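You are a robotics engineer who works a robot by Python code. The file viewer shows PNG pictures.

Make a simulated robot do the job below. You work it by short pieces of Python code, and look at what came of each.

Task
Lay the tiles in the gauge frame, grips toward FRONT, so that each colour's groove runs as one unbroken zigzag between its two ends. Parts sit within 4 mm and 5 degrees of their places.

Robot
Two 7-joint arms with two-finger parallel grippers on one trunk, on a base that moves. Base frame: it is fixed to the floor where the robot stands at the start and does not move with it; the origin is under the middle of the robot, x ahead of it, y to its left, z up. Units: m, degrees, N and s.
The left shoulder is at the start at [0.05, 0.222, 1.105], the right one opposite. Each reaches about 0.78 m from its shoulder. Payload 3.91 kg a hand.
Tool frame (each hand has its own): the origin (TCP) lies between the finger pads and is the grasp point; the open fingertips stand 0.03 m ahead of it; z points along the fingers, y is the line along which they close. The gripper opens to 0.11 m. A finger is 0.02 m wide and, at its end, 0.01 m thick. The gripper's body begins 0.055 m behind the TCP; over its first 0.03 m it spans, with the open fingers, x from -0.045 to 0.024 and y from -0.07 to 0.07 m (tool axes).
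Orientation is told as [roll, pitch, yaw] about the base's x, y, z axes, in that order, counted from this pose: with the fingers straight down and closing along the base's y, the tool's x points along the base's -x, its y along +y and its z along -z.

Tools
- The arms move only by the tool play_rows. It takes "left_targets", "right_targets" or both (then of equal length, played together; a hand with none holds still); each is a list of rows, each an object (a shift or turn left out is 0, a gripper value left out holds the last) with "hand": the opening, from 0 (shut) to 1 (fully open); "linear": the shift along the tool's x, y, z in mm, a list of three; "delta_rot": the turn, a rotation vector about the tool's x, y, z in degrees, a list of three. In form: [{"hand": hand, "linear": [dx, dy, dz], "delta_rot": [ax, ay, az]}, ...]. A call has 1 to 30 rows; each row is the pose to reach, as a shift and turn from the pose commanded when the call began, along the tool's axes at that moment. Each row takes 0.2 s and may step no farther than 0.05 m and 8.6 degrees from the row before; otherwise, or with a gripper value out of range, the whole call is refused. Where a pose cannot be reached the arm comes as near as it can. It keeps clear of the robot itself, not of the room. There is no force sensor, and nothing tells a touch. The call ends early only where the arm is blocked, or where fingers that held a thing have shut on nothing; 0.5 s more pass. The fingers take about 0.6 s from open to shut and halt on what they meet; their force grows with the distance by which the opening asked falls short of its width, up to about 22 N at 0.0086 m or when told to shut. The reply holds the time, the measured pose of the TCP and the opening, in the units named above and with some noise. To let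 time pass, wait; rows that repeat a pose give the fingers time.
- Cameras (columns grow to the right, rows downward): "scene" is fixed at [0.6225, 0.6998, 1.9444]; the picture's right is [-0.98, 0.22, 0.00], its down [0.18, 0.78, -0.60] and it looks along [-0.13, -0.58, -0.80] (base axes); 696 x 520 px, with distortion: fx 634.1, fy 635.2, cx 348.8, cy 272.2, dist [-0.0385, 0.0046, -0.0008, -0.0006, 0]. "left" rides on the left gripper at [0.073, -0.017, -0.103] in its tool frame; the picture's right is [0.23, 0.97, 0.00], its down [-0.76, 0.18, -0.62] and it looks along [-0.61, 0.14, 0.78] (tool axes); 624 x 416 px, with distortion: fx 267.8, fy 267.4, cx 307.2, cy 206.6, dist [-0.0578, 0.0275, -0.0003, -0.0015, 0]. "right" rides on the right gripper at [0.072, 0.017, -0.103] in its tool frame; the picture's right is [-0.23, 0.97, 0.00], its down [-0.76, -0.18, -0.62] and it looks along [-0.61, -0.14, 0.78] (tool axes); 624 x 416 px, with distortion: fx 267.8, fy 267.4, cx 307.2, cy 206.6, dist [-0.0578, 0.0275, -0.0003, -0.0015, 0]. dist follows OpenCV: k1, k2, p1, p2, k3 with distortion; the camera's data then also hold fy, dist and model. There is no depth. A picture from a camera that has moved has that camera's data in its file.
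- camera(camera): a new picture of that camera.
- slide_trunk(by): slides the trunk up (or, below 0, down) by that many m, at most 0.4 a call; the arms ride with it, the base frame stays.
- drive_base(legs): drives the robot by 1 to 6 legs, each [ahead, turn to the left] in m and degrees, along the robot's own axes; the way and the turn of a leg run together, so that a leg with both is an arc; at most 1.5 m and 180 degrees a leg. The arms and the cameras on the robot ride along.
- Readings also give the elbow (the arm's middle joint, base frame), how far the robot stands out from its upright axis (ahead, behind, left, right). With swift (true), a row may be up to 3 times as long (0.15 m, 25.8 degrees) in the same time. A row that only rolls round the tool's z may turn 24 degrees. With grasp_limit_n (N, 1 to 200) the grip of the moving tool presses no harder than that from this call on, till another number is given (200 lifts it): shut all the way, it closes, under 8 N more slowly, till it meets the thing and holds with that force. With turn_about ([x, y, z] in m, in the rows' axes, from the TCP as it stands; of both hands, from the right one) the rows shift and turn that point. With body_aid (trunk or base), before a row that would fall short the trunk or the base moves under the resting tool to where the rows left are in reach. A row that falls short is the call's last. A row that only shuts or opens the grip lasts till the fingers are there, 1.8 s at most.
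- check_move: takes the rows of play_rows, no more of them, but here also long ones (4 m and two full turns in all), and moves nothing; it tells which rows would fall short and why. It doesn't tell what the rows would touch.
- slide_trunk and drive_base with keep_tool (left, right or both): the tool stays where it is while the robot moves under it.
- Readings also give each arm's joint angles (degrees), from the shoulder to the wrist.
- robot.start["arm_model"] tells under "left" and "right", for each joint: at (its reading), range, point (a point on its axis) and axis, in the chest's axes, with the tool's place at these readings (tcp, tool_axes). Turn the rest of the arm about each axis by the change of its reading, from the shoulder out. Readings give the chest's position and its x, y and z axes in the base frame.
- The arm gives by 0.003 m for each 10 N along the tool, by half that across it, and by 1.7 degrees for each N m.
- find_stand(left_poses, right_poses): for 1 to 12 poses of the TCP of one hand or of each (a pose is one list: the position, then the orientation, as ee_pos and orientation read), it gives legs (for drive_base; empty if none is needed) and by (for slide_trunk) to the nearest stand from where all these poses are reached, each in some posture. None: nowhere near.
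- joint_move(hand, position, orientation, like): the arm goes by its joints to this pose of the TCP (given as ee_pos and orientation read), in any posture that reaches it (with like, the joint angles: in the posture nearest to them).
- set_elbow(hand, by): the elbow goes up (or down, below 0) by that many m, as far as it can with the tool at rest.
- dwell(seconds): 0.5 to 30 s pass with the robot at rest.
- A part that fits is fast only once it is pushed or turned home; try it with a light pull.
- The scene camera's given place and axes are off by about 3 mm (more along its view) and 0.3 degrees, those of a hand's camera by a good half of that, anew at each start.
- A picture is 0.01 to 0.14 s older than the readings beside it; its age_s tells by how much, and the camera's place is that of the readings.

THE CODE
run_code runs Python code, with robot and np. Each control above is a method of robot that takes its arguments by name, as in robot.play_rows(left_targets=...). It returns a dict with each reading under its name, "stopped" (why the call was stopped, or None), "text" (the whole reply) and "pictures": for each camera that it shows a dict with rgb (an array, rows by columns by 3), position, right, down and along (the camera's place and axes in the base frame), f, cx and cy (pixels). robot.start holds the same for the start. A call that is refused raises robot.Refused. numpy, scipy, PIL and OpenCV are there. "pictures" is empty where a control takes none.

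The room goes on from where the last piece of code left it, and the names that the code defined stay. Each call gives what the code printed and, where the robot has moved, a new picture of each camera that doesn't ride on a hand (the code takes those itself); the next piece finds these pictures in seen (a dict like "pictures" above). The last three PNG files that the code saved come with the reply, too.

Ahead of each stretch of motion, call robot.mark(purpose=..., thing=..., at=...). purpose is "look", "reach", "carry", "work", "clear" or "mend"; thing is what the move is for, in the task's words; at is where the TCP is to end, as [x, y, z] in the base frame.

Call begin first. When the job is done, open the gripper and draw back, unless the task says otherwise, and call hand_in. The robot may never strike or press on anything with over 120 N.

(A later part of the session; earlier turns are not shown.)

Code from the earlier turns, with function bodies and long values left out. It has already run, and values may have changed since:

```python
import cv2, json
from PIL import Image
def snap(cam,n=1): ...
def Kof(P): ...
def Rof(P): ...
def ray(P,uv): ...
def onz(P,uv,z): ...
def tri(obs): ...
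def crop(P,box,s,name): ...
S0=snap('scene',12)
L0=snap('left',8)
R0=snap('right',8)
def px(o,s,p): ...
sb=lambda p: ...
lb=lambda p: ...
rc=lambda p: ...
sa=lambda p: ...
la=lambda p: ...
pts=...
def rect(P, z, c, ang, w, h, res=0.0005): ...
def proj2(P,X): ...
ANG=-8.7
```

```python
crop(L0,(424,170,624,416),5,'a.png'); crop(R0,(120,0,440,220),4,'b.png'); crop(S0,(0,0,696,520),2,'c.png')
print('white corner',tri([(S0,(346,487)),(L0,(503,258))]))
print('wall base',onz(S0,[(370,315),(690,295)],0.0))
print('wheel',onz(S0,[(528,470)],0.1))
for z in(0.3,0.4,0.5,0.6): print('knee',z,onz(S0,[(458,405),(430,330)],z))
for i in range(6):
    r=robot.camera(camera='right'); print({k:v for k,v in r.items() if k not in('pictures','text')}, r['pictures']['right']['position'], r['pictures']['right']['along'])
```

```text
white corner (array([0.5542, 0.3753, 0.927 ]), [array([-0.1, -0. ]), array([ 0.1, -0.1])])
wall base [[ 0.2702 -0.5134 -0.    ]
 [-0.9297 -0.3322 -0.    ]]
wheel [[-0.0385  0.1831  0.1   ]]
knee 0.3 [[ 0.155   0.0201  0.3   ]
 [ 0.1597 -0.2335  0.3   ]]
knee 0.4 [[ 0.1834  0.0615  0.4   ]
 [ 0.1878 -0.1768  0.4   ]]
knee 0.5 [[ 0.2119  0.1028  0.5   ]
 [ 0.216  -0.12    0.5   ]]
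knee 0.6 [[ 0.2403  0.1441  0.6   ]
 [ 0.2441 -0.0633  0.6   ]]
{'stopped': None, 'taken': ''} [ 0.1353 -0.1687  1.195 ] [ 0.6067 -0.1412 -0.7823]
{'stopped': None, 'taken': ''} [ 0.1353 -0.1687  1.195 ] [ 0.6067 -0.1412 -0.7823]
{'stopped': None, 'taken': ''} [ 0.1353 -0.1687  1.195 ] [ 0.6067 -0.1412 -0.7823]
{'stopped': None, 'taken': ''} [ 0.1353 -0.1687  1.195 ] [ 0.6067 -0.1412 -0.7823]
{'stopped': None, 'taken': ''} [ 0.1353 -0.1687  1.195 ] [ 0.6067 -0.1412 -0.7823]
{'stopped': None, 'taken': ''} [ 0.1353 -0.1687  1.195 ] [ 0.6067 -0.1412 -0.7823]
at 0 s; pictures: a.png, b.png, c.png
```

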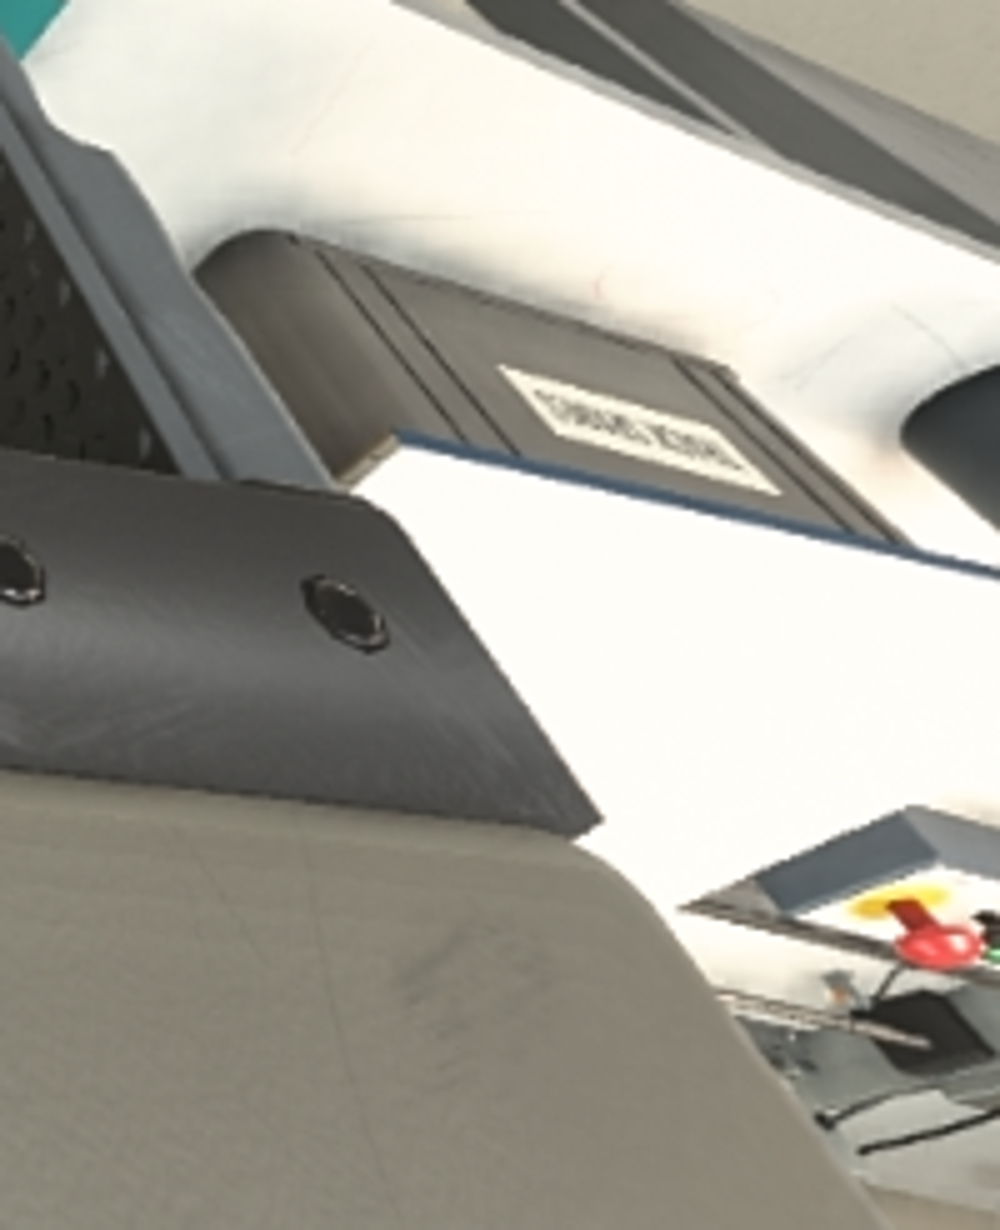

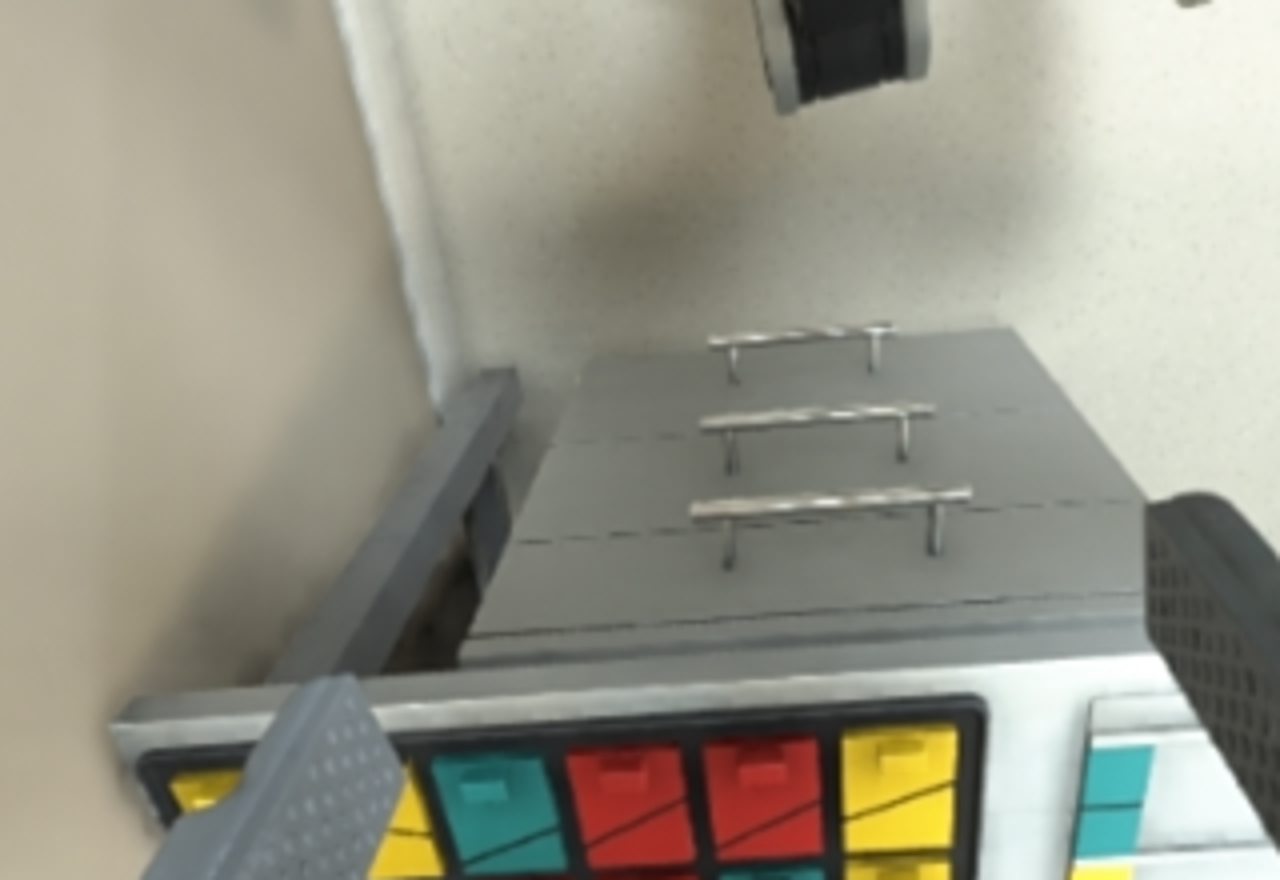

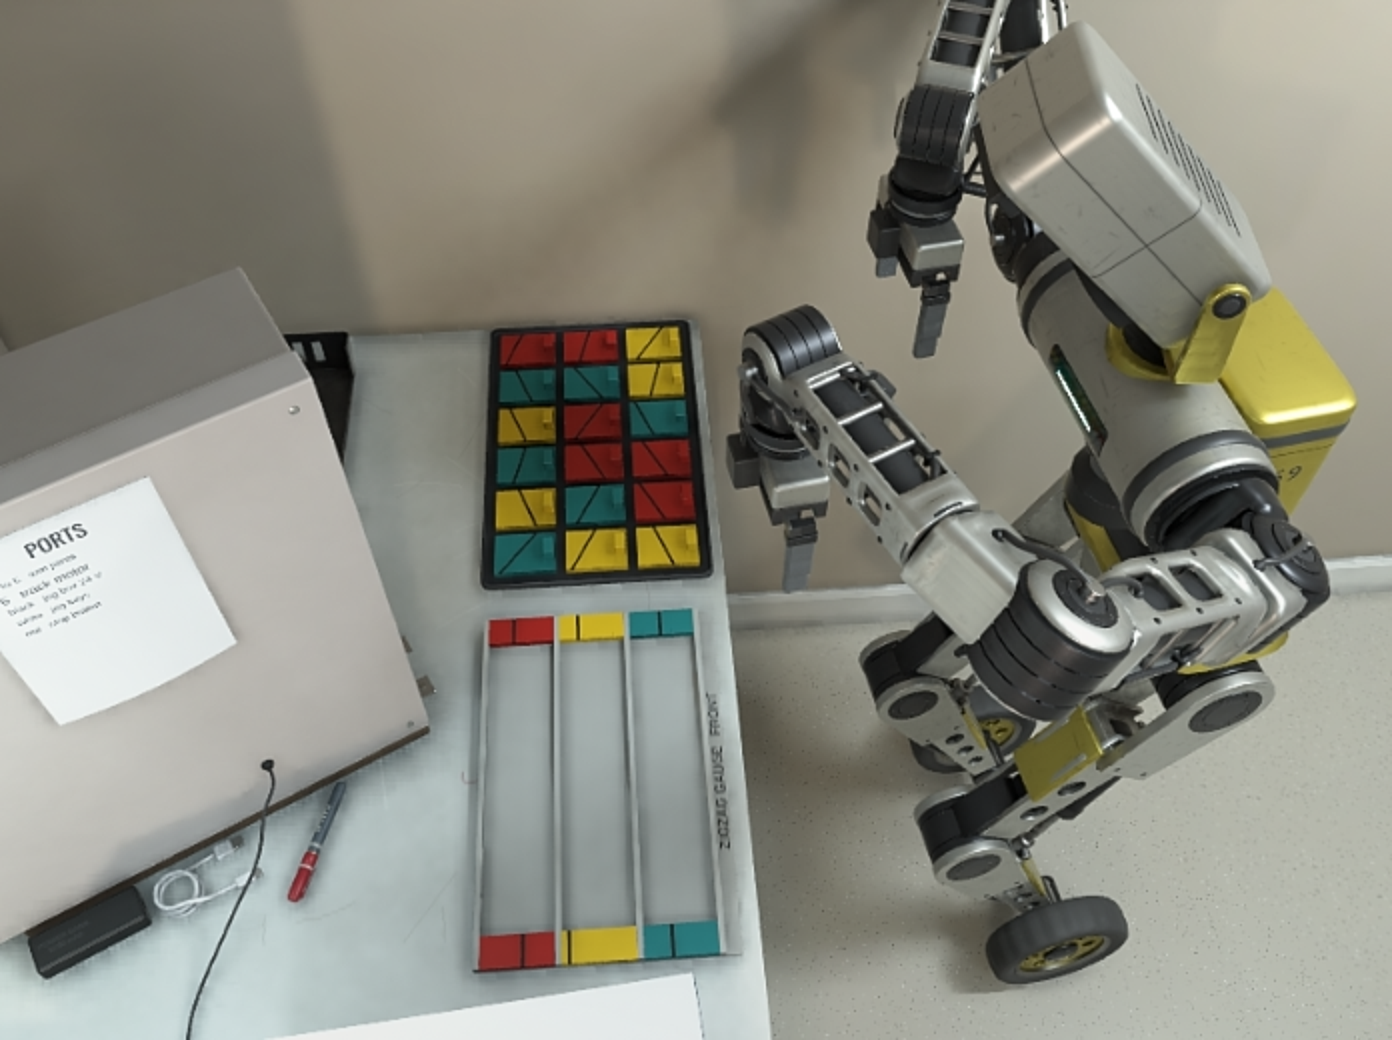

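```python
from scipy.spatial.transform import Rotation as Rot
RT=Rot.from_euler('z',ANG,degrees=True).as_matrix()
toT=lambda X:np.array(X)@RT
toB=lambda X:np.array(X)@RT.T
rb=lambda p:px((120,0),4,p); sc=lambda p:px((0,0),2,p)
for z in (0,0.04,0.08,0.1,0.12):
    print(z,'top',toT(onz(R0,[rb(p) for p in[(333,0),(395,240),(440,425)]],z))[:,1],toT(onz(S0,[sc(p) for p in[(740,597),(1392,555)]],z))[:,1])
print('bottom',toT(onz(R0,[rb(p) for p in[(385,0),(440,230),(475,375)]],0))[:,1],toT(onz(S0,[sc(p) for p in[(740,633),(1392,591)]],0))[:,1])
print('table corner',toT(onz(R0,[rb((112,725))],0.757)),toT(onz(S0,[sc((698,319)),sc((770,1040)),sc((360,336))],0.757)))
print('board',toT(onz(S0,[(346,487),(140,519)],0.927)),toT(onz(L0,[(503,258),(623,286),(560,351)],0.927)))
print('box',toT(onz(L0,[(463,224),(475,216),(570,244)],0.757)))
print('cabinet',toT(onz(S0,[sc((430,732)),sc((0,940))],0.757)))
for z in(1.1,1.2,1.25,1.3): print(z,toT(onz(S0,[sc((310,378)),sc((240,268))],z)))
print('drawer base',toT(onz(R0,[rb((590,360)),rb((1012,327))],0.02)))
for z in (0.3,0.35,0.4): print('knee',onz(R0,[rb((790,112)),rb((925,78))],z))
crop(S0,(360,270,460,340),10,'a.png');crop(R0,(130,0,280,230),5,'b.png')
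```

```text
0 top [-0.5178 -0.5161 -0.5171] [-0.5416 -0.5496]
0.04 top [-0.5054 -0.5037 -0.5047] [-0.5143 -0.5221]
0.08 top [-0.4929 -0.4913 -0.4923] [-0.4869 -0.4946]
0.1 top [-0.4867 -0.4851 -0.4861] [-0.4733 -0.4809]
0.12 top [-0.4805 -0.4789 -0.4799] [-0.4596 -0.4672]
bottom [-0.4713 -0.4687 -0.4661] [-0.4625 -0.4675]
table corner [[ 0.4174 -0.4813  0.757 ]] [[ 0.422  -0.4814  0.757 ]
 [ 0.4218  0.4639  0.757 ]
 [ 0.8756 -0.481   0.757 ]]
board [[0.4909 0.4549 0.927 ]
 [0.8158 0.484  0.927 ]] [[0.4913 0.4548 0.927 ]
 [0.4707 0.6947 0.927 ]
 [0.6835 0.8352 0.927 ]]
box [[0.5535 0.5339 0.757 ]
 [0.5257 0.5419 0.757 ]
 [0.5086 0.8209 0.757 ]]
cabinet [[0.7477 0.1246 0.757 ]
 [1.1496 0.3244 0.757 ]]
1.1 [[ 0.8112 -0.0626  1.1   ]
 [ 0.8995 -0.222   1.1   ]]
1.2 [[ 0.7755  0.0379  1.2   ]
 [ 0.8533 -0.1026  1.2   ]]
1.25 [[ 0.7576  0.0882  1.25  ]
 [ 0.8302 -0.0429  1.25  ]]
1.3 [[0.7397 0.1384 1.3   ]
 [0.8071 0.0168 1.3   ]]
drawer base [[ 0.4526 -0.3369  0.02  ]
 [ 0.4527  0.1027  0.02  ]]
knee [[ 0.2053 -0.1554  0.3   ]
 [ 0.2065 -0.0595  0.3   ]]
knee [[ 0.2014 -0.1561  0.35  ]
 [ 0.2025 -0.0656  0.35  ]]
knee [[ 0.1975 -0.1568  0.4   ]
 [ 0.1985 -0.0717  0.4   ]]
at 0 s; pictures: a.png, b.png
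```

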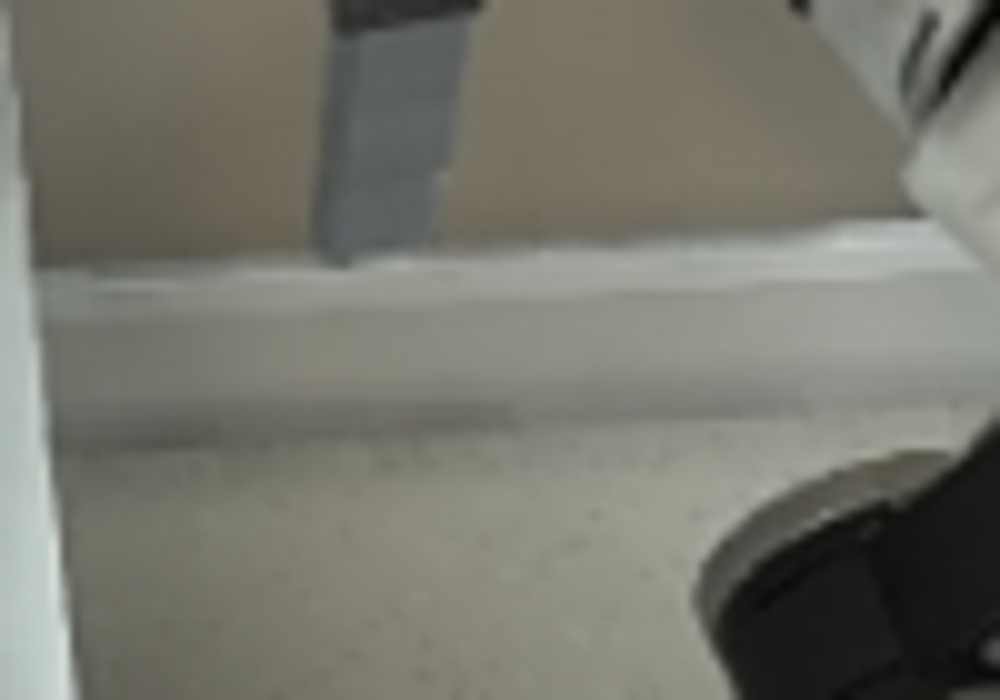

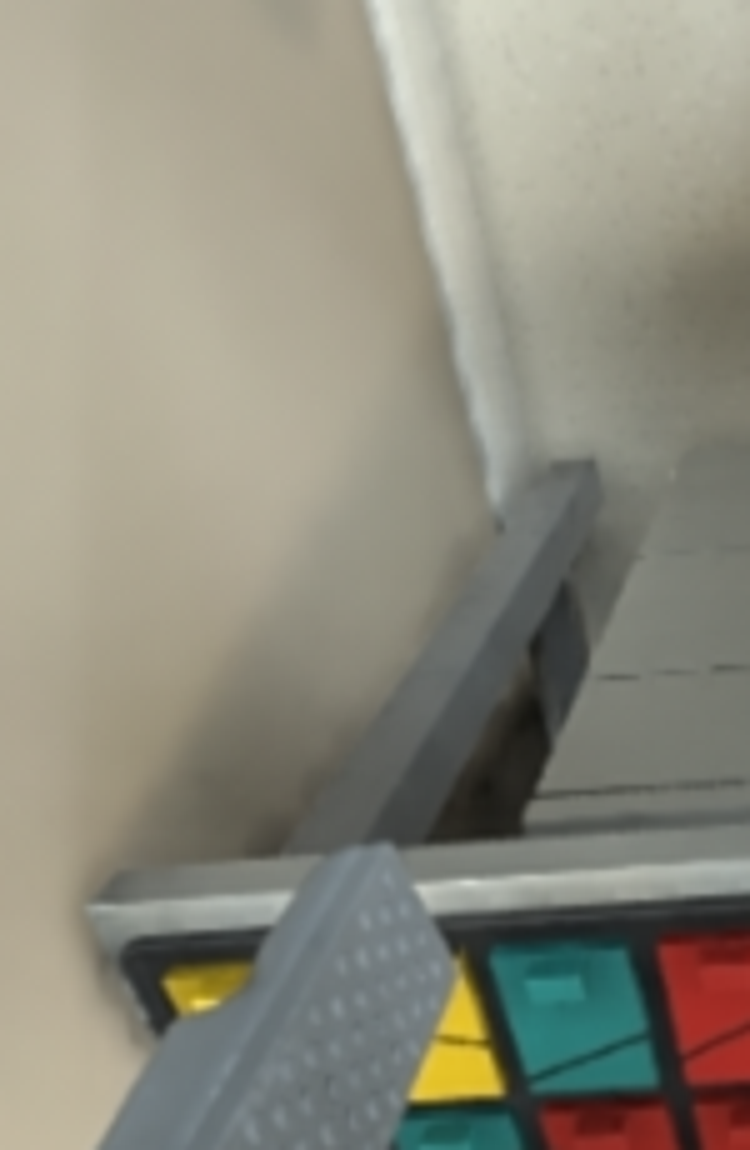

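```python
from scipy.optimize import least_squares
AM=robot.start['arm_model']
def fk(side,q):
    m=AM[side];Rm=np.eye(3);t=np.zeros(3);pts=[]
    for i in range(7):
        p=np.array(m['point'][i]);a=np.array(m['axis'][i]);a=a/np.linalg.norm(a)
        pts.append(Rm@p+t)
        Ri=cv2.Rodrigues(a*np.radians(q[i]-m['at'][i]))[0]
        t=t+Rm@(p-Ri@p);Rm=Rm@Ri
    return Rm@np.array(m['tcp'])+t,Rm@np.array(m['tool_axes']).T,np.array(pts)
R00=np.diag([-1.,1,-1])
def ori2R(o): return Rot.from_euler('xyz',o,degrees=True).as_matrix()@R00
def R2ori(R): return Rot.from_matrix(R@R00).as_euler('xyz',degrees=True)
def ik(side,p,R,q0,w=0.002):
    rg=np.array(AM[side]['range']);mid=rg.mean(1);hw=(rg[:,1]-rg[:,0])/2
    def f(q):
        a,b,_=fk(side,q)
        return np.r_[a-p,0.3*cv2.Rodrigues(b@R.T)[0].ravel(),w*((q-mid)/hw)**3]
    s=least_squares(f,np.clip(q0,rg[:,0]+1,rg[:,1]-1),bounds=(rg[:,0],rg[:,1]),x_scale=50,gtol=1e-13)
    return s.x,np.linalg.norm(s.fun[:6])
Rz=lambda a:Rot.from_euler('z',a,degrees=True).as_matrix()
tg=[(0.46,-0.395),(0.624,-0.395),(0.54,-0.25),(0.46,-0.1),(0.624,-0.1),(0.472,0.054),(0.626,0.054),(0.472,0.324),(0.626,0.324)]
for th in(10,20,35):
    base=np.array([0.24,-0.045,0])-Rz(th)@np.array([0.05,-0.222,0]); print('th',th,'base',base)
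    q=np.array([60,50,0,90,0,70,-80.])
    for x,y in tg:
        p=Rz(-th)@(np.array([x,y,0.805-1.105])-base)
        q,e=ik('right',p,ori2R([0,0,-90-th]),q); print((x,y),q.round(),round(e,4),(Rz(th)@fk('right',q)[2][3]+base+[0,0,1.105]).round(2))
```

```text
th 10 base [0.1522 0.1649 0.    ]
(0.46, -0.395) [  30.  111.  -75.   94.  -70.   48. -102.] 0.0 [ 0.25 -0.33  1.18]
(0.624, -0.395) [  59.   79.  -74.   58.  -87.   75. -102.] 0.0 [ 0.36 -0.32  1.07]
(0.54, -0.25) [ 53.  95. -77. 107. -95.  67. -66.] 0.0 [ 0.29 -0.34  1.11]
(0.46, -0.1) [  29.   88.  -57.  137. -112.   73.  -28.] 0.0 [ 0.32 -0.33  1.08]
(0.624, -0.1) [  71.   67.  -87.  101. -100.   77.  -45.] 0.0 [ 0.41 -0.28  1.06]
(0.472, 0.054) [  75.   52. -100.  132. -112.   81.    3.] 0.0 [ 0.47 -0.23  1.05]
(0.626, 0.054) [ 80.  44. -97.  98. -99.  77. -24.] 0.0 [ 0.49 -0.19  1.06]
(0.472, 0.324) [  81.   -4. -102.   88.  -99.   78.   14.] 0.0 [0.52 0.05 1.06]
(0.626, 0.324) [ 80.  -8. -97.  51. -95.  79. -20.] 0.0 [0.51 0.06 1.05]
th 20 base [0.1171 0.1465 0.    ]
(0.46, -0.395) [  30.  117.  -86.   94.  -58.   40. -107.] 0.0 [ 0.28 -0.32  1.21]
(0.624, -0.395) [  26.   88.  -49.   58.  -79.   70. -103.] 0.0 [ 0.36 -0.32  1.09]
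(0.54, -0.25) [ 19. 107. -57. 107. -83.  50. -66.] 0.0 [ 0.33 -0.32  1.18]
(0.46, -0.1) [   6.  101.  -40.  137. -109.   59.  -22.] 0.0 [ 0.35 -0.32  1.15]
(0.624, -0.1) [ 63.  76. -79. 101. -99.  76. -45.] 0.0 [ 0.41 -0.28  1.07]
(0.472, 0.054) [  70.   61.  -94.  132. -112.   81.    3.] 0.0 [ 0.47 -0.23  1.05]
(0.626, 0.054) [  77.   53.  -94.   98. -100.   77.  -24.] 0.0 [ 0.49 -0.19  1.06]
(0.472, 0.324) [  83.    5. -102.   88.  -97.   77.   14.] 0.0 [0.52 0.05 1.06]
(0.626, 0.324) [ 81.   2. -97.  51. -93.  79. -20.] 0.0 [0.51 0.06 1.05]
th 35 base [0.0717 0.1082 0.    ]
(0.46, -0.395) [  33.  124. -105.   94.  -41.   33. -117.] 0.0 [ 0.32 -0.31  1.23]
(0.624, -0.395) [  36.  101.  -84.   58.  -53.   58. -109.] 0.0 [ 0.39 -0.3   1.14]
(0.54, -0.25) [ 32. 117. -80. 107. -75.  42. -69.] 0.0 [ 0.35 -0.3   1.21]
(0.46, -0.1) [  22.  112.  -65.  137. -108.   47.  -17.] 0.0 [ 0.38 -0.29  1.2 ]
(0.624, -0.1) [ 17.  91. -39. 101. -93.  68. -44.] 0.0 [ 0.42 -0.28  1.1 ]
(0.472, 0.054) [  59.   75.  -82.  132. -111.   79.    4.] 0.0 [ 0.47 -0.23  1.06]
(0.626, 0.054) [ 71.  68. -86.  98. -99.  77. -24.] 0.0 [ 0.5  -0.19  1.06]
(0.472, 0.324) [  83.   20. -101.   88.  -96.   76.   14.] 0.0 [0.52 0.05 1.07]
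(0.626, 0.324) [ 81.  17. -96.  51. -92.  78. -20.] 0.0 [0.51 0.07 1.06]
at 0 s; pictures: none, as the robot has not moved
```

```python
from scipy.spatial.transform import Slerp
last=robot.start
CMD={s:(np.array(last[s+'_ee_pos']),ori2R(last[s+'_orientation'])) for s in('left','right')}
def meas(s='right'): return np.array(last[s+'_ee_pos']),ori2R(last[s+'_orientation'])
def mkrows(side,poses):
    p0,R0_=CMD[side];rows=[]
    for p,R,g in poses:
        d={'linear':[float(v) for v in R0_.T@(p-p0)*1000],'delta_rot':[float(v) for v in Rot.from_matrix(R0_.T@R).as_rotvec(degrees=True)]}
        if g is not None: d['hand']=float(g)
        rows.append(d)
    return rows
def line(side,p1,R1,n,g=None):
    p0,R0_=CMD[side];sl=Slerp([0,1],Rot.from_matrix([R0_,R1]));out=[]
    for i in range(1,n+1):
        t=i/n;s=min(1,0.5*t+0.5*(3*t*t-2*t**3))
        out.append((p0+(np.array(p1)-p0)*s,sl(s).as_matrix(),g))
    return out
def play(side,poses,**kw):
    global last
    r=robot.play_rows(**{side+'_targets':mkrows(side,poses)},**kw);last=r
    CMD[side]=(poses[-1][0].copy(),poses[-1][1].copy())
    if r['stopped']: print('STOPPED',r['text']); CMD[side]=meas(side); raise RuntimeError('stopped')
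    return r
pl=line('left',[0.24,0.29,1.077],ori2R([0,0,30]),8)
print(robot.check_move(left_targets=mkrows('left',pl))['text'])
```

```text
every row is in reach
at 0 s; pictures: scene
```

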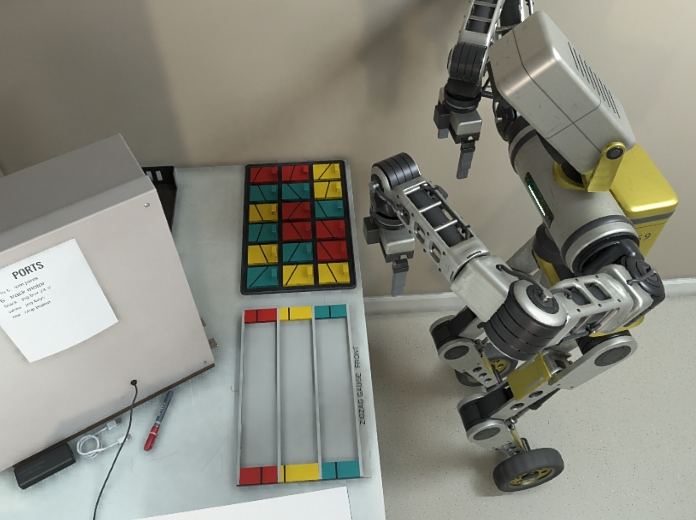

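```python
pl=line('left',[0.24,0.29,1.077],ori2R([0,0,0]),8)
c=robot.check_move(left_targets=mkrows('left',pl))['text'];print(c)
assert 'every row' in c
robot.mark(purpose='clear',thing='gauge frame',at=[0.24,0.29,1.077])
print(play('left',pl)['text'])
robot.mark(purpose='reach',thing='tiles',at=[0.381,-0.020,1.091])
last=robot.drive_base(legs=[[0,41.5],[0.196,0],[0,-32]]);print(last['text'])
```

```text
every row is in reach
clock: 2.1
left_ee_pos: [0.2411, 0.291, 1.0772]
left_orientation: [-0.1, -0.1, 0.0]
left_finger_gap: 0.1099
left_joint angles: [128.9, 81.3, -88.7, 135.5, 124.3, -112.1, 61.2]
left_elbow: [0.099, 0.5147, 1.1467]
right_ee_pos: [0.208, -0.1868, 1.0909]
right_orientation: [0.1, 0.1, 0.1]
right_finger_gap: 0.11
right_joint angles: [3.8, 134.6, 40.2, 139.7, -30.7, 78.1, -121.4]
right_elbow: [0.0517, -0.4259, 1.322]
left joints allow a turn about the tool's z of: [230.0, -110.0]
trunk travel left (down, up): [-0.347, 0.135]
robot x, y, heading: [-0.0025, 0.0002, -0.1]
stands out: [0.293, 0.293, 0.575, 0.496]
chest position: [0.0021, 0.0005, 1.1057]
chest axes: [[1.0, 0.0, -0.0001], [0.0, 1.0, 0.0001], [0.0001, -0.0001, 1.0]]
clock: 7.2
left_ee_pos: [0.3461, 0.4456, 1.0765]
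left_orientation: [0.0, -0.1, 8.1]
left_finger_gap: 0.1099
left_joint angles: [128.7, 81.2, -88.6, 135.3, 124.3, -112.3, 61.2]
left_elbow: [0.1762, 0.6471, 1.1482]
right_ee_pos: [0.3797, -0.0325, 1.0922]
right_orientation: [0.0, -0.1, 8.1]
right_finger_gap: 0.11
right_joint angles: [3.8, 134.7, 40.2, 139.7, -30.7, 78.1, -121.3]
right_elbow: [0.254, -0.2904, 1.3231]
trunk travel left (down, up): [-0.347, 0.135]
robot x, y, heading: [0.1504, 0.123, 8.3]
stands out: [0.293, 0.293, 0.575, 0.496]
chest position: [0.1483, 0.1244, 1.1057]
chest axes: [[0.9901, 0.1404, 0.0], [-0.1404, 0.9901, -0.0003], [0.0, 0.0003, 1.0]]
at 7 s; pictures: scene
```

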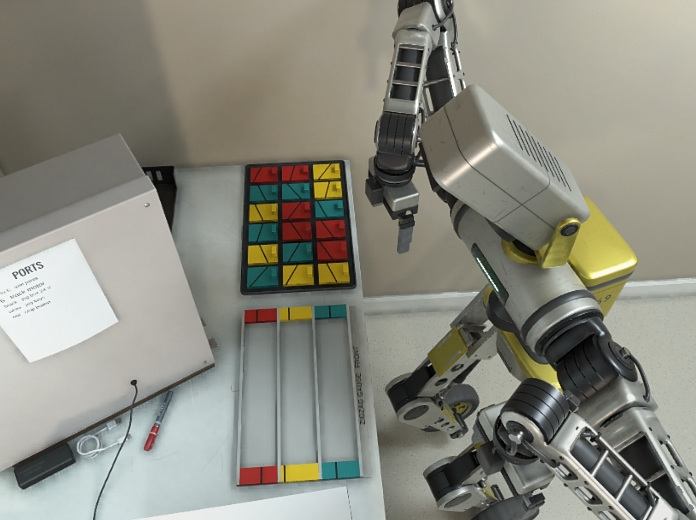

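```python
for s in('left','right'): CMD[s]=meas(s)
L1=snap('left',6);R1=snap('right',6)
Image.fromarray(np.vstack([L1['rgb'],R1['rgb']])).resize((936,1248),Image.BICUBIC).save('a.png')
def r2T(c,z,j,i,z2=0.771):
    X=toT([c[0],c[1],z])+np.array([(466.5-i)*.0003,(750-j)*.0003,0]); C=toT(S0['position'])
    return C+(X-C)*(z2-C[2])/(z-C[2])
TR={}
for nm,i in zip('BMF',(192,468,744)):
    for k in range(6): TR[nm+str(k)]=r2T((0.52,-0.352),0.762,188+223.3*k,i)
SL={}
for nm,i in zip('RYT',(208,465,723)):
    for k in range(6): SL[nm+str(k)]=r2T((0.596,0.10),0.765,208+(1297-208)*(k+.5)/6,i)
print(TR,SL)
ORDER={'R':'F2 M3 M2 M5 F1 B5'.split(),'Y':'M0 B3 F5 B1 F4 F0'.split(),'T':'F3 B0 M4 M1 B4 B2'.split()}
RG=ori2R([0,0,ANG-90])
def gp(c,z): return toB([c[0]-0.026,c[1],z])
for col in 'YRT':
    ps=[]
    for k,t in enumerate(ORDER[col]):
        ps+=[(gp(TR[t],0.86),RG,None),(gp(TR[t],0.805),RG,None),(gp(TR[t],0.85),RG,None),(gp(SL[col+str(k)],0.85),RG,None),(gp(SL[col+str(k)],0.805),RG,None)]
    print(col,robot.check_move(right_targets=mkrows('right',ps[:15]))['text'],robot.check_move(right_targets=mkrows('right',ps[15:]))['text'])
```

```text
{'B0': array([ 0.6485, -0.0939,  0.771 ]), 'B1': array([ 0.6485, -0.1604,  0.771 ]), 'B2': array([ 0.6485, -0.2269,  0.771 ]), 'B3': array([ 0.6485, -0.2934,  0.771 ]), 'B4': array([ 0.6485, -0.3599,  0.771 ]), 'B5': array([ 0.6485, -0.4263,  0.771 ]), 'M0': array([ 0.5664, -0.0939,  0.771 ]), 'M1': array([ 0.5664, -0.1604,  0.771 ]), 'M2': array([ 0.5664, -0.2269,  0.771 ]), 'M3': array([ 0.5664, -0.2934,  0.771 ]), 'M4': array([ 0.5664, -0.3599,  0.771 ]), 'M5': array([ 0.5664, -0.4263,  0.771 ]), 'F0': array([ 0.4842, -0.0939,  0.771 ]), 'F1': array([ 0.4842, -0.1604,  0.771 ]), 'F2': array([ 0.4842, -0.2269,  0.771 ]), 'F3': array([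 0.4842, -0.2934,  0.771 ]), 'F4': array([ 0.4842, -0.3599,  0.771 ]), 'F5': array([ 0.4842, -0.4263,  0.771 ])} {'R0': array([0.6508, 0.3267, 0.771 ]), 'R1': array([0.6508, 0.2726, 0.771 ]), 'R2': array([0.6508, 0.2184, 0.771 ]), 'R3': array([0.6508, 0.1642, 0.771 ]), 'R4': array([0.6508, 0.11  , 0.771 ]), 'R5': array([0.6508, 0.0559, 0.771 ]), 'Y0': array([0.5741, 0.3267, 0.771 ]), 'Y1': array([0.5741, 0.2726, 0.771 ]), 'Y2': array([0.5741, 0.2184, 0.771 ]), 'Y3': array([0.5741, 0.1642, 0.771 ]), 'Y4': array([0.5741, 0.11  , 0.771 ]), 'Y5': array([0.5741, 0.0559, 0.771 ]), 'T0': array([0.4971, 0.3267, 0.771 ]), 'T1': array([0.4971, 0.2726, 0.771 ]), 'T2': array([0.4971, 0.2184, 0.771 ]), 'T3': array([0.4971, 0.1642, 0.771 ]), 'T4': array([0.4971, 0.11  , 0.771 ]), 'T5': array([0.4971, 0.0559, 0.771 ])}
Y right hand would fall short: row 4, 5, 6 (row 4: joint 1, 2 at its end (1 is at the shoulder); short by 0.214 m and 0.0 degrees; another posture of the arm reaches the last pose; with body_aid the robot looks for a place from which the rows are in reach) right hand would fall short: row 4, 5, 6, 10 (row 4: joint 1, 2 at its end (1 is at the shoulder); short by 0.056 m and 0.0 degrees; another posture of the arm reaches the last pose; with body_aid the robot looks for a place from which the rows are in reach)
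R right hand would fall short: row 1, 2, 3, 4, 5, 6, 9, 10, 11, 14, 15 (row 1: joint 4 at its end (1 is at the shoulder); short by 0.313 m and 94.0 degrees; another posture of the arm reaches the last pose; with body_aid the robot looks for a place from which the rows are in reach) right hand would fall short: row 1 (row 1: joint 4 at its end (1 is at the shoulder); short by 0.453 m and 90.0 degrees; another posture of the arm reaches the last pose; with body_aid the robot looks for a place from which the rows are in reach)
T right hand would fall short: row 1, 2, 3, 4, 5, 6, 9, 10, 11, 14, 15 (row 1: joint 4 at its end (1 is at the shoulder); short by 0.361 m and 95.0 degrees; another posture of the arm reaches the last pose; with body_aid the robot looks for a place from which the rows are in reach) every row is in reach
at 7 s; pictures: scene, a.png
```

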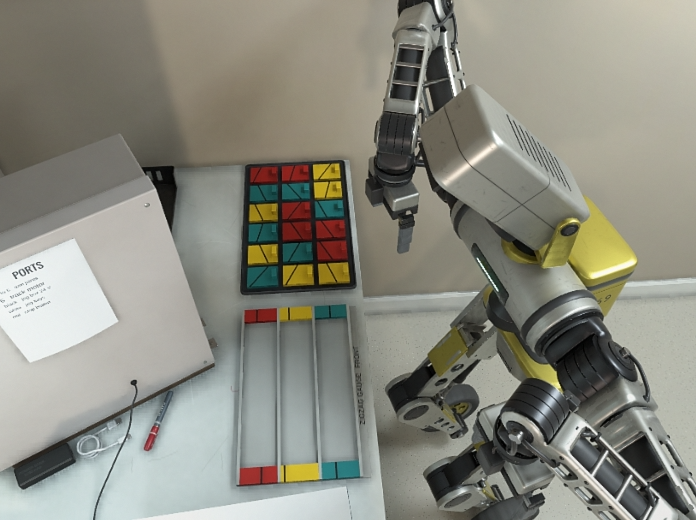

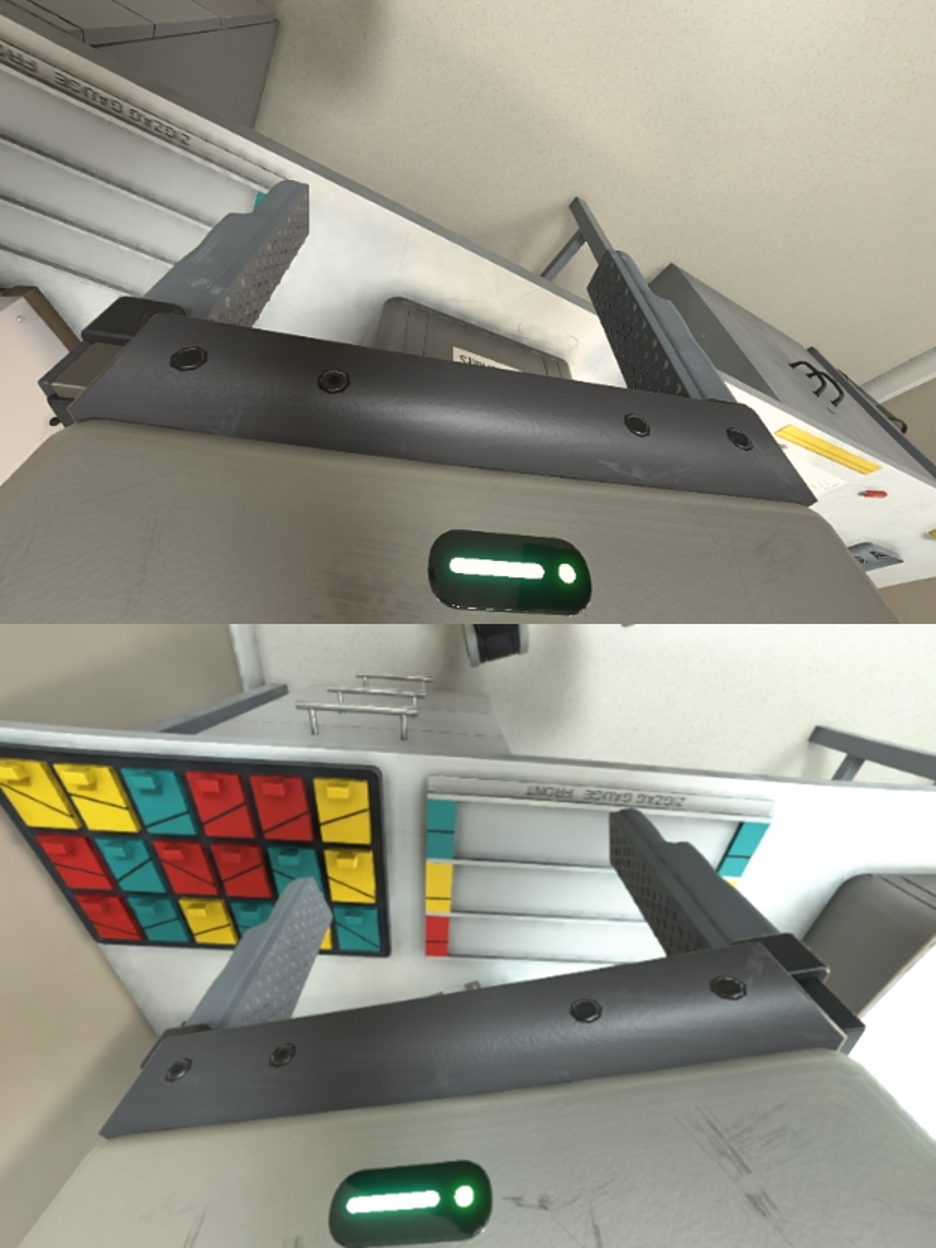

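```python
def chest():
    return np.array(last['chest position']),np.array(last['chest axes']).T
def ikB(p,R,q0,wq=None):
    c,Rc=chest(); p=Rc.T@(p-c);R=Rc.T@R;q0=np.array(q0,float)
    def f(q):
        a,b,_=fk('right',q); return np.r_[a-p,0.3*cv2.Rodrigues(b@R.T)[0].ravel(),1e-5*(q-q0)]
    return least_squares(f,q0,x_scale=50,gtol=1e-14).x
def fkB(q):
    c,Rc=chest();a,b,p=fk('right',q);return c+Rc@a,Rc@b,c+p@Rc.T
p1=gp(TR['M0']+[0,0.02,0],0.89)
q1=ikB(p1,RG,[110,75,-100,122,-105,80,-35]);print(q1)
qn=np.array(last['right_joint angles'])
for t in np.linspace(0,1,11):
    a,b,p=fkB(qn+(q1-qn)*t);print(toT(a).round(3),R2ori(b).round(),toT(p[3]).round(3))
```

```text
[ 101.4916   81.61   -107.8664  125.8292  -92.4511   83.7564  -29.1345]
[0.381 0.027 1.092] [-0. -0.  8.] [ 0.299 -0.247  1.325]
[ 0.414 -0.002  1.097] [  4.  -3. -10.] [ 0.277 -0.276  1.3  ]
[ 0.441 -0.033  1.093] [ 10.  -3. -27.] [ 0.263 -0.301  1.27 ]
[ 0.461 -0.06   1.08 ] [ 13.   1. -41.] [ 0.257 -0.321  1.236]
[ 0.478 -0.08   1.058] [ 15.   6. -54.] [ 0.259 -0.335  1.201]
[ 0.492 -0.09   1.03 ] [ 14.  10. -64.] [ 0.27  -0.343  1.169]
[ 0.504 -0.09   0.999] [ 11.  14. -73.] [ 0.287 -0.345  1.141]
[ 0.514 -0.084  0.967] [  6.  14. -81.] [ 0.309 -0.343  1.121]
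[ 0.523 -0.076  0.938] [  2.  12. -88.] [ 0.334 -0.336  1.109]
[ 0.531 -0.071  0.911] [  0.   7. -94.] [ 0.36  -0.326  1.106]
[ 0.54  -0.074  0.89 ] [  0.  -0. -99.] [ 0.384 -0.314  1.112]
at 7 s; pictures: none, as the robot has not moved
```

```python
robot.mark(purpose='reach',thing='yellow tile',at=[float(v) for v in gp(TR['M0'],0.805)])
last=robot.joint_move(hand='right',position=[float(v) for v in p1],orientation=[0,0,ANG-90],like=[float(v) for v in q1]);print(last['text'],p1)
CMD['right']=(p1.copy(),RG.copy())
R2=snap('right',6);crop(R2,(0,0,624,416),2,'a.png')
for col in 'YRT':
    ps=[]
    for k,t in enumerate(ORDER[col]):
        ps+=[(gp(TR[t],0.86),RG,None),(gp(TR[t],0.805),RG,None),(gp(TR[t],0.85),RG,None),(gp(SL[col+str(k)],0.85),RG,None),(gp(SL[col+str(k)],0.805),RG,None)]
    print(col,robot.check_move(right_targets=mkrows('right',ps[:15]))['text'],robot.check_move(right_targets=mkrows('right',ps[15:]))['text'])
```

```text
clock: 11.8
left_ee_pos: [0.3463, 0.4452, 1.0766]
left_orientation: [0.0, -0.1, 8.1]
left_finger_gap: 0.1099
left_joint angles: [129.5, 81.3, -89.6, 135.5, 124.1, -112.0, 61.1]
left_elbow: [0.1738, 0.6434, 1.1492]
right_ee_pos: [0.5226, -0.1549, 0.8903]
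right_orientation: [0.1, 0.2, -98.5]
right_finger_gap: 0.11
right_joint angles: [95.2, 81.5, -101.4, 125.8, -93.0, 84.3, -29.1]
right_elbow: [0.3334, -0.3704, 1.107]
trunk travel left (down, up): [-0.347, 0.135]
robot x, y, heading: [0.1504, 0.123, 8.2]
stands out: [0.403, 0.293, 0.575, 0.577]
chest position: [0.1482, 0.1218, 1.1071]
chest axes: [[0.9902, 0.1399, 0.0], [-0.1399, 0.9902, 0.0], [0.0, 0.0, 1.0]] [ 0.523  -0.1548  0.89  ]
Y every row is in reach every row is in reach
R every row is in reach every row is in reach
T every row is in reach every row is in reach
at 12 s; pictures: scene, a.png
```

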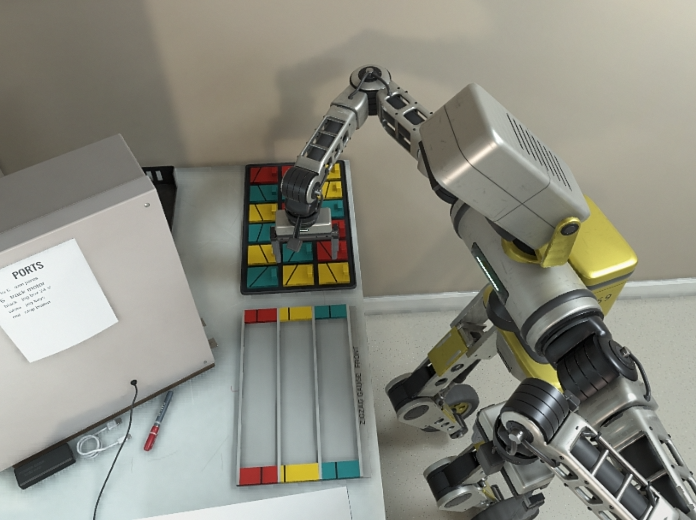

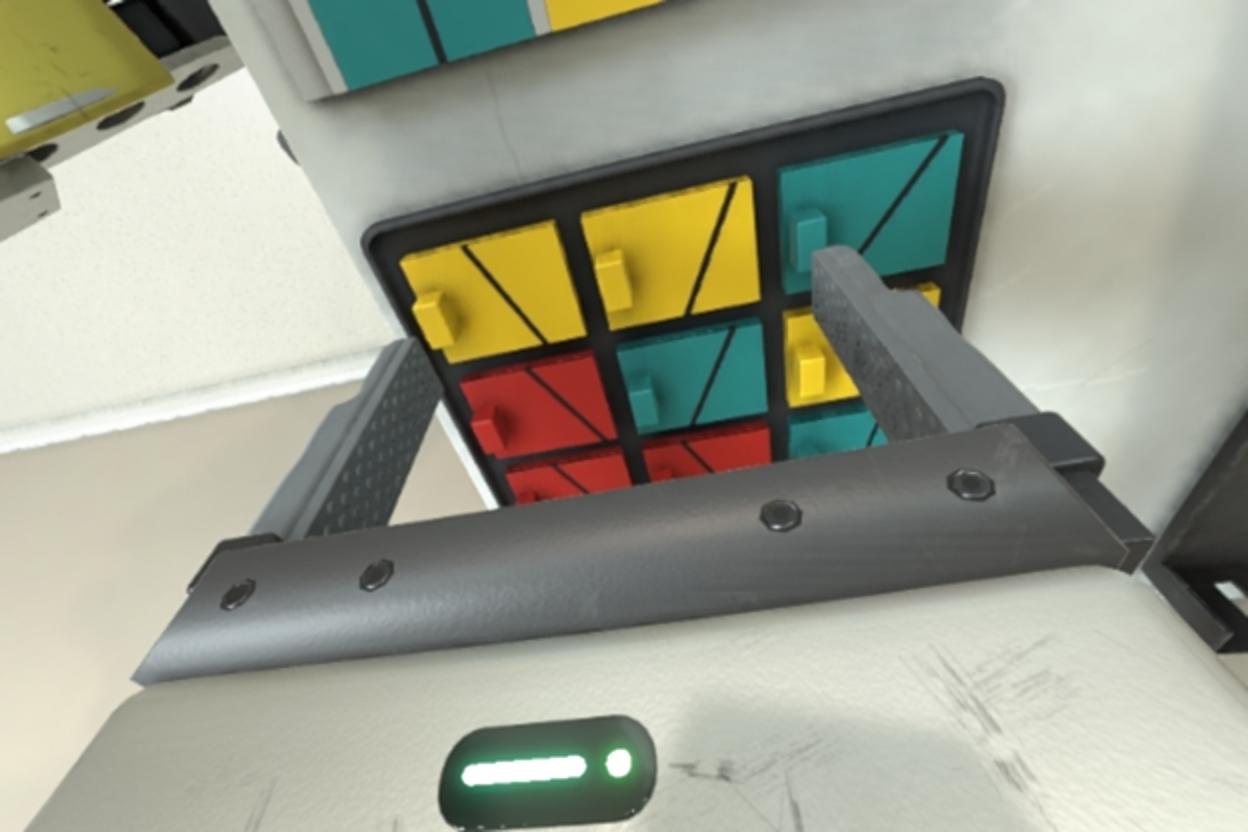

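```python
crop(R2,(270,70,430,230),8,'a.png');crop(R2,(130,0,350,190),6,'b.png');crop(R1,(130,80,320,230),7,'c.png')
print({k:v for k,v in R2.items() if k!='rgb'})
p,R=meas();print(R.T@(R2['position']-p),Rof(R2)@R)
```

```text
{'position': array([ 0.5486, -0.0864,  0.992 ]), 'right': array([ 0.9299, -0.3677,  0.002 ]), 'down': array([-0.2894, -0.7285,  0.6209]), 'along': array([-0.2268, -0.578 , -0.7839]), 'f': 267.8, 'cx': 307.2, 'cy': 206.6, 'fy': 267.4, 'dist': array([-0.0578,  0.0275, -0.0003, -0.0015,  0.    ]), 'model': 'radial', 'age_s': 0.086}
[ 0.0719  0.0158 -0.1014] [[-0.2262  0.9741 -0.0011]
 [-0.7611 -0.1775 -0.6239]
 [-0.6079 -0.1403  0.7815]]
at 12 s; pictures: a.png, b.png, c.png
```

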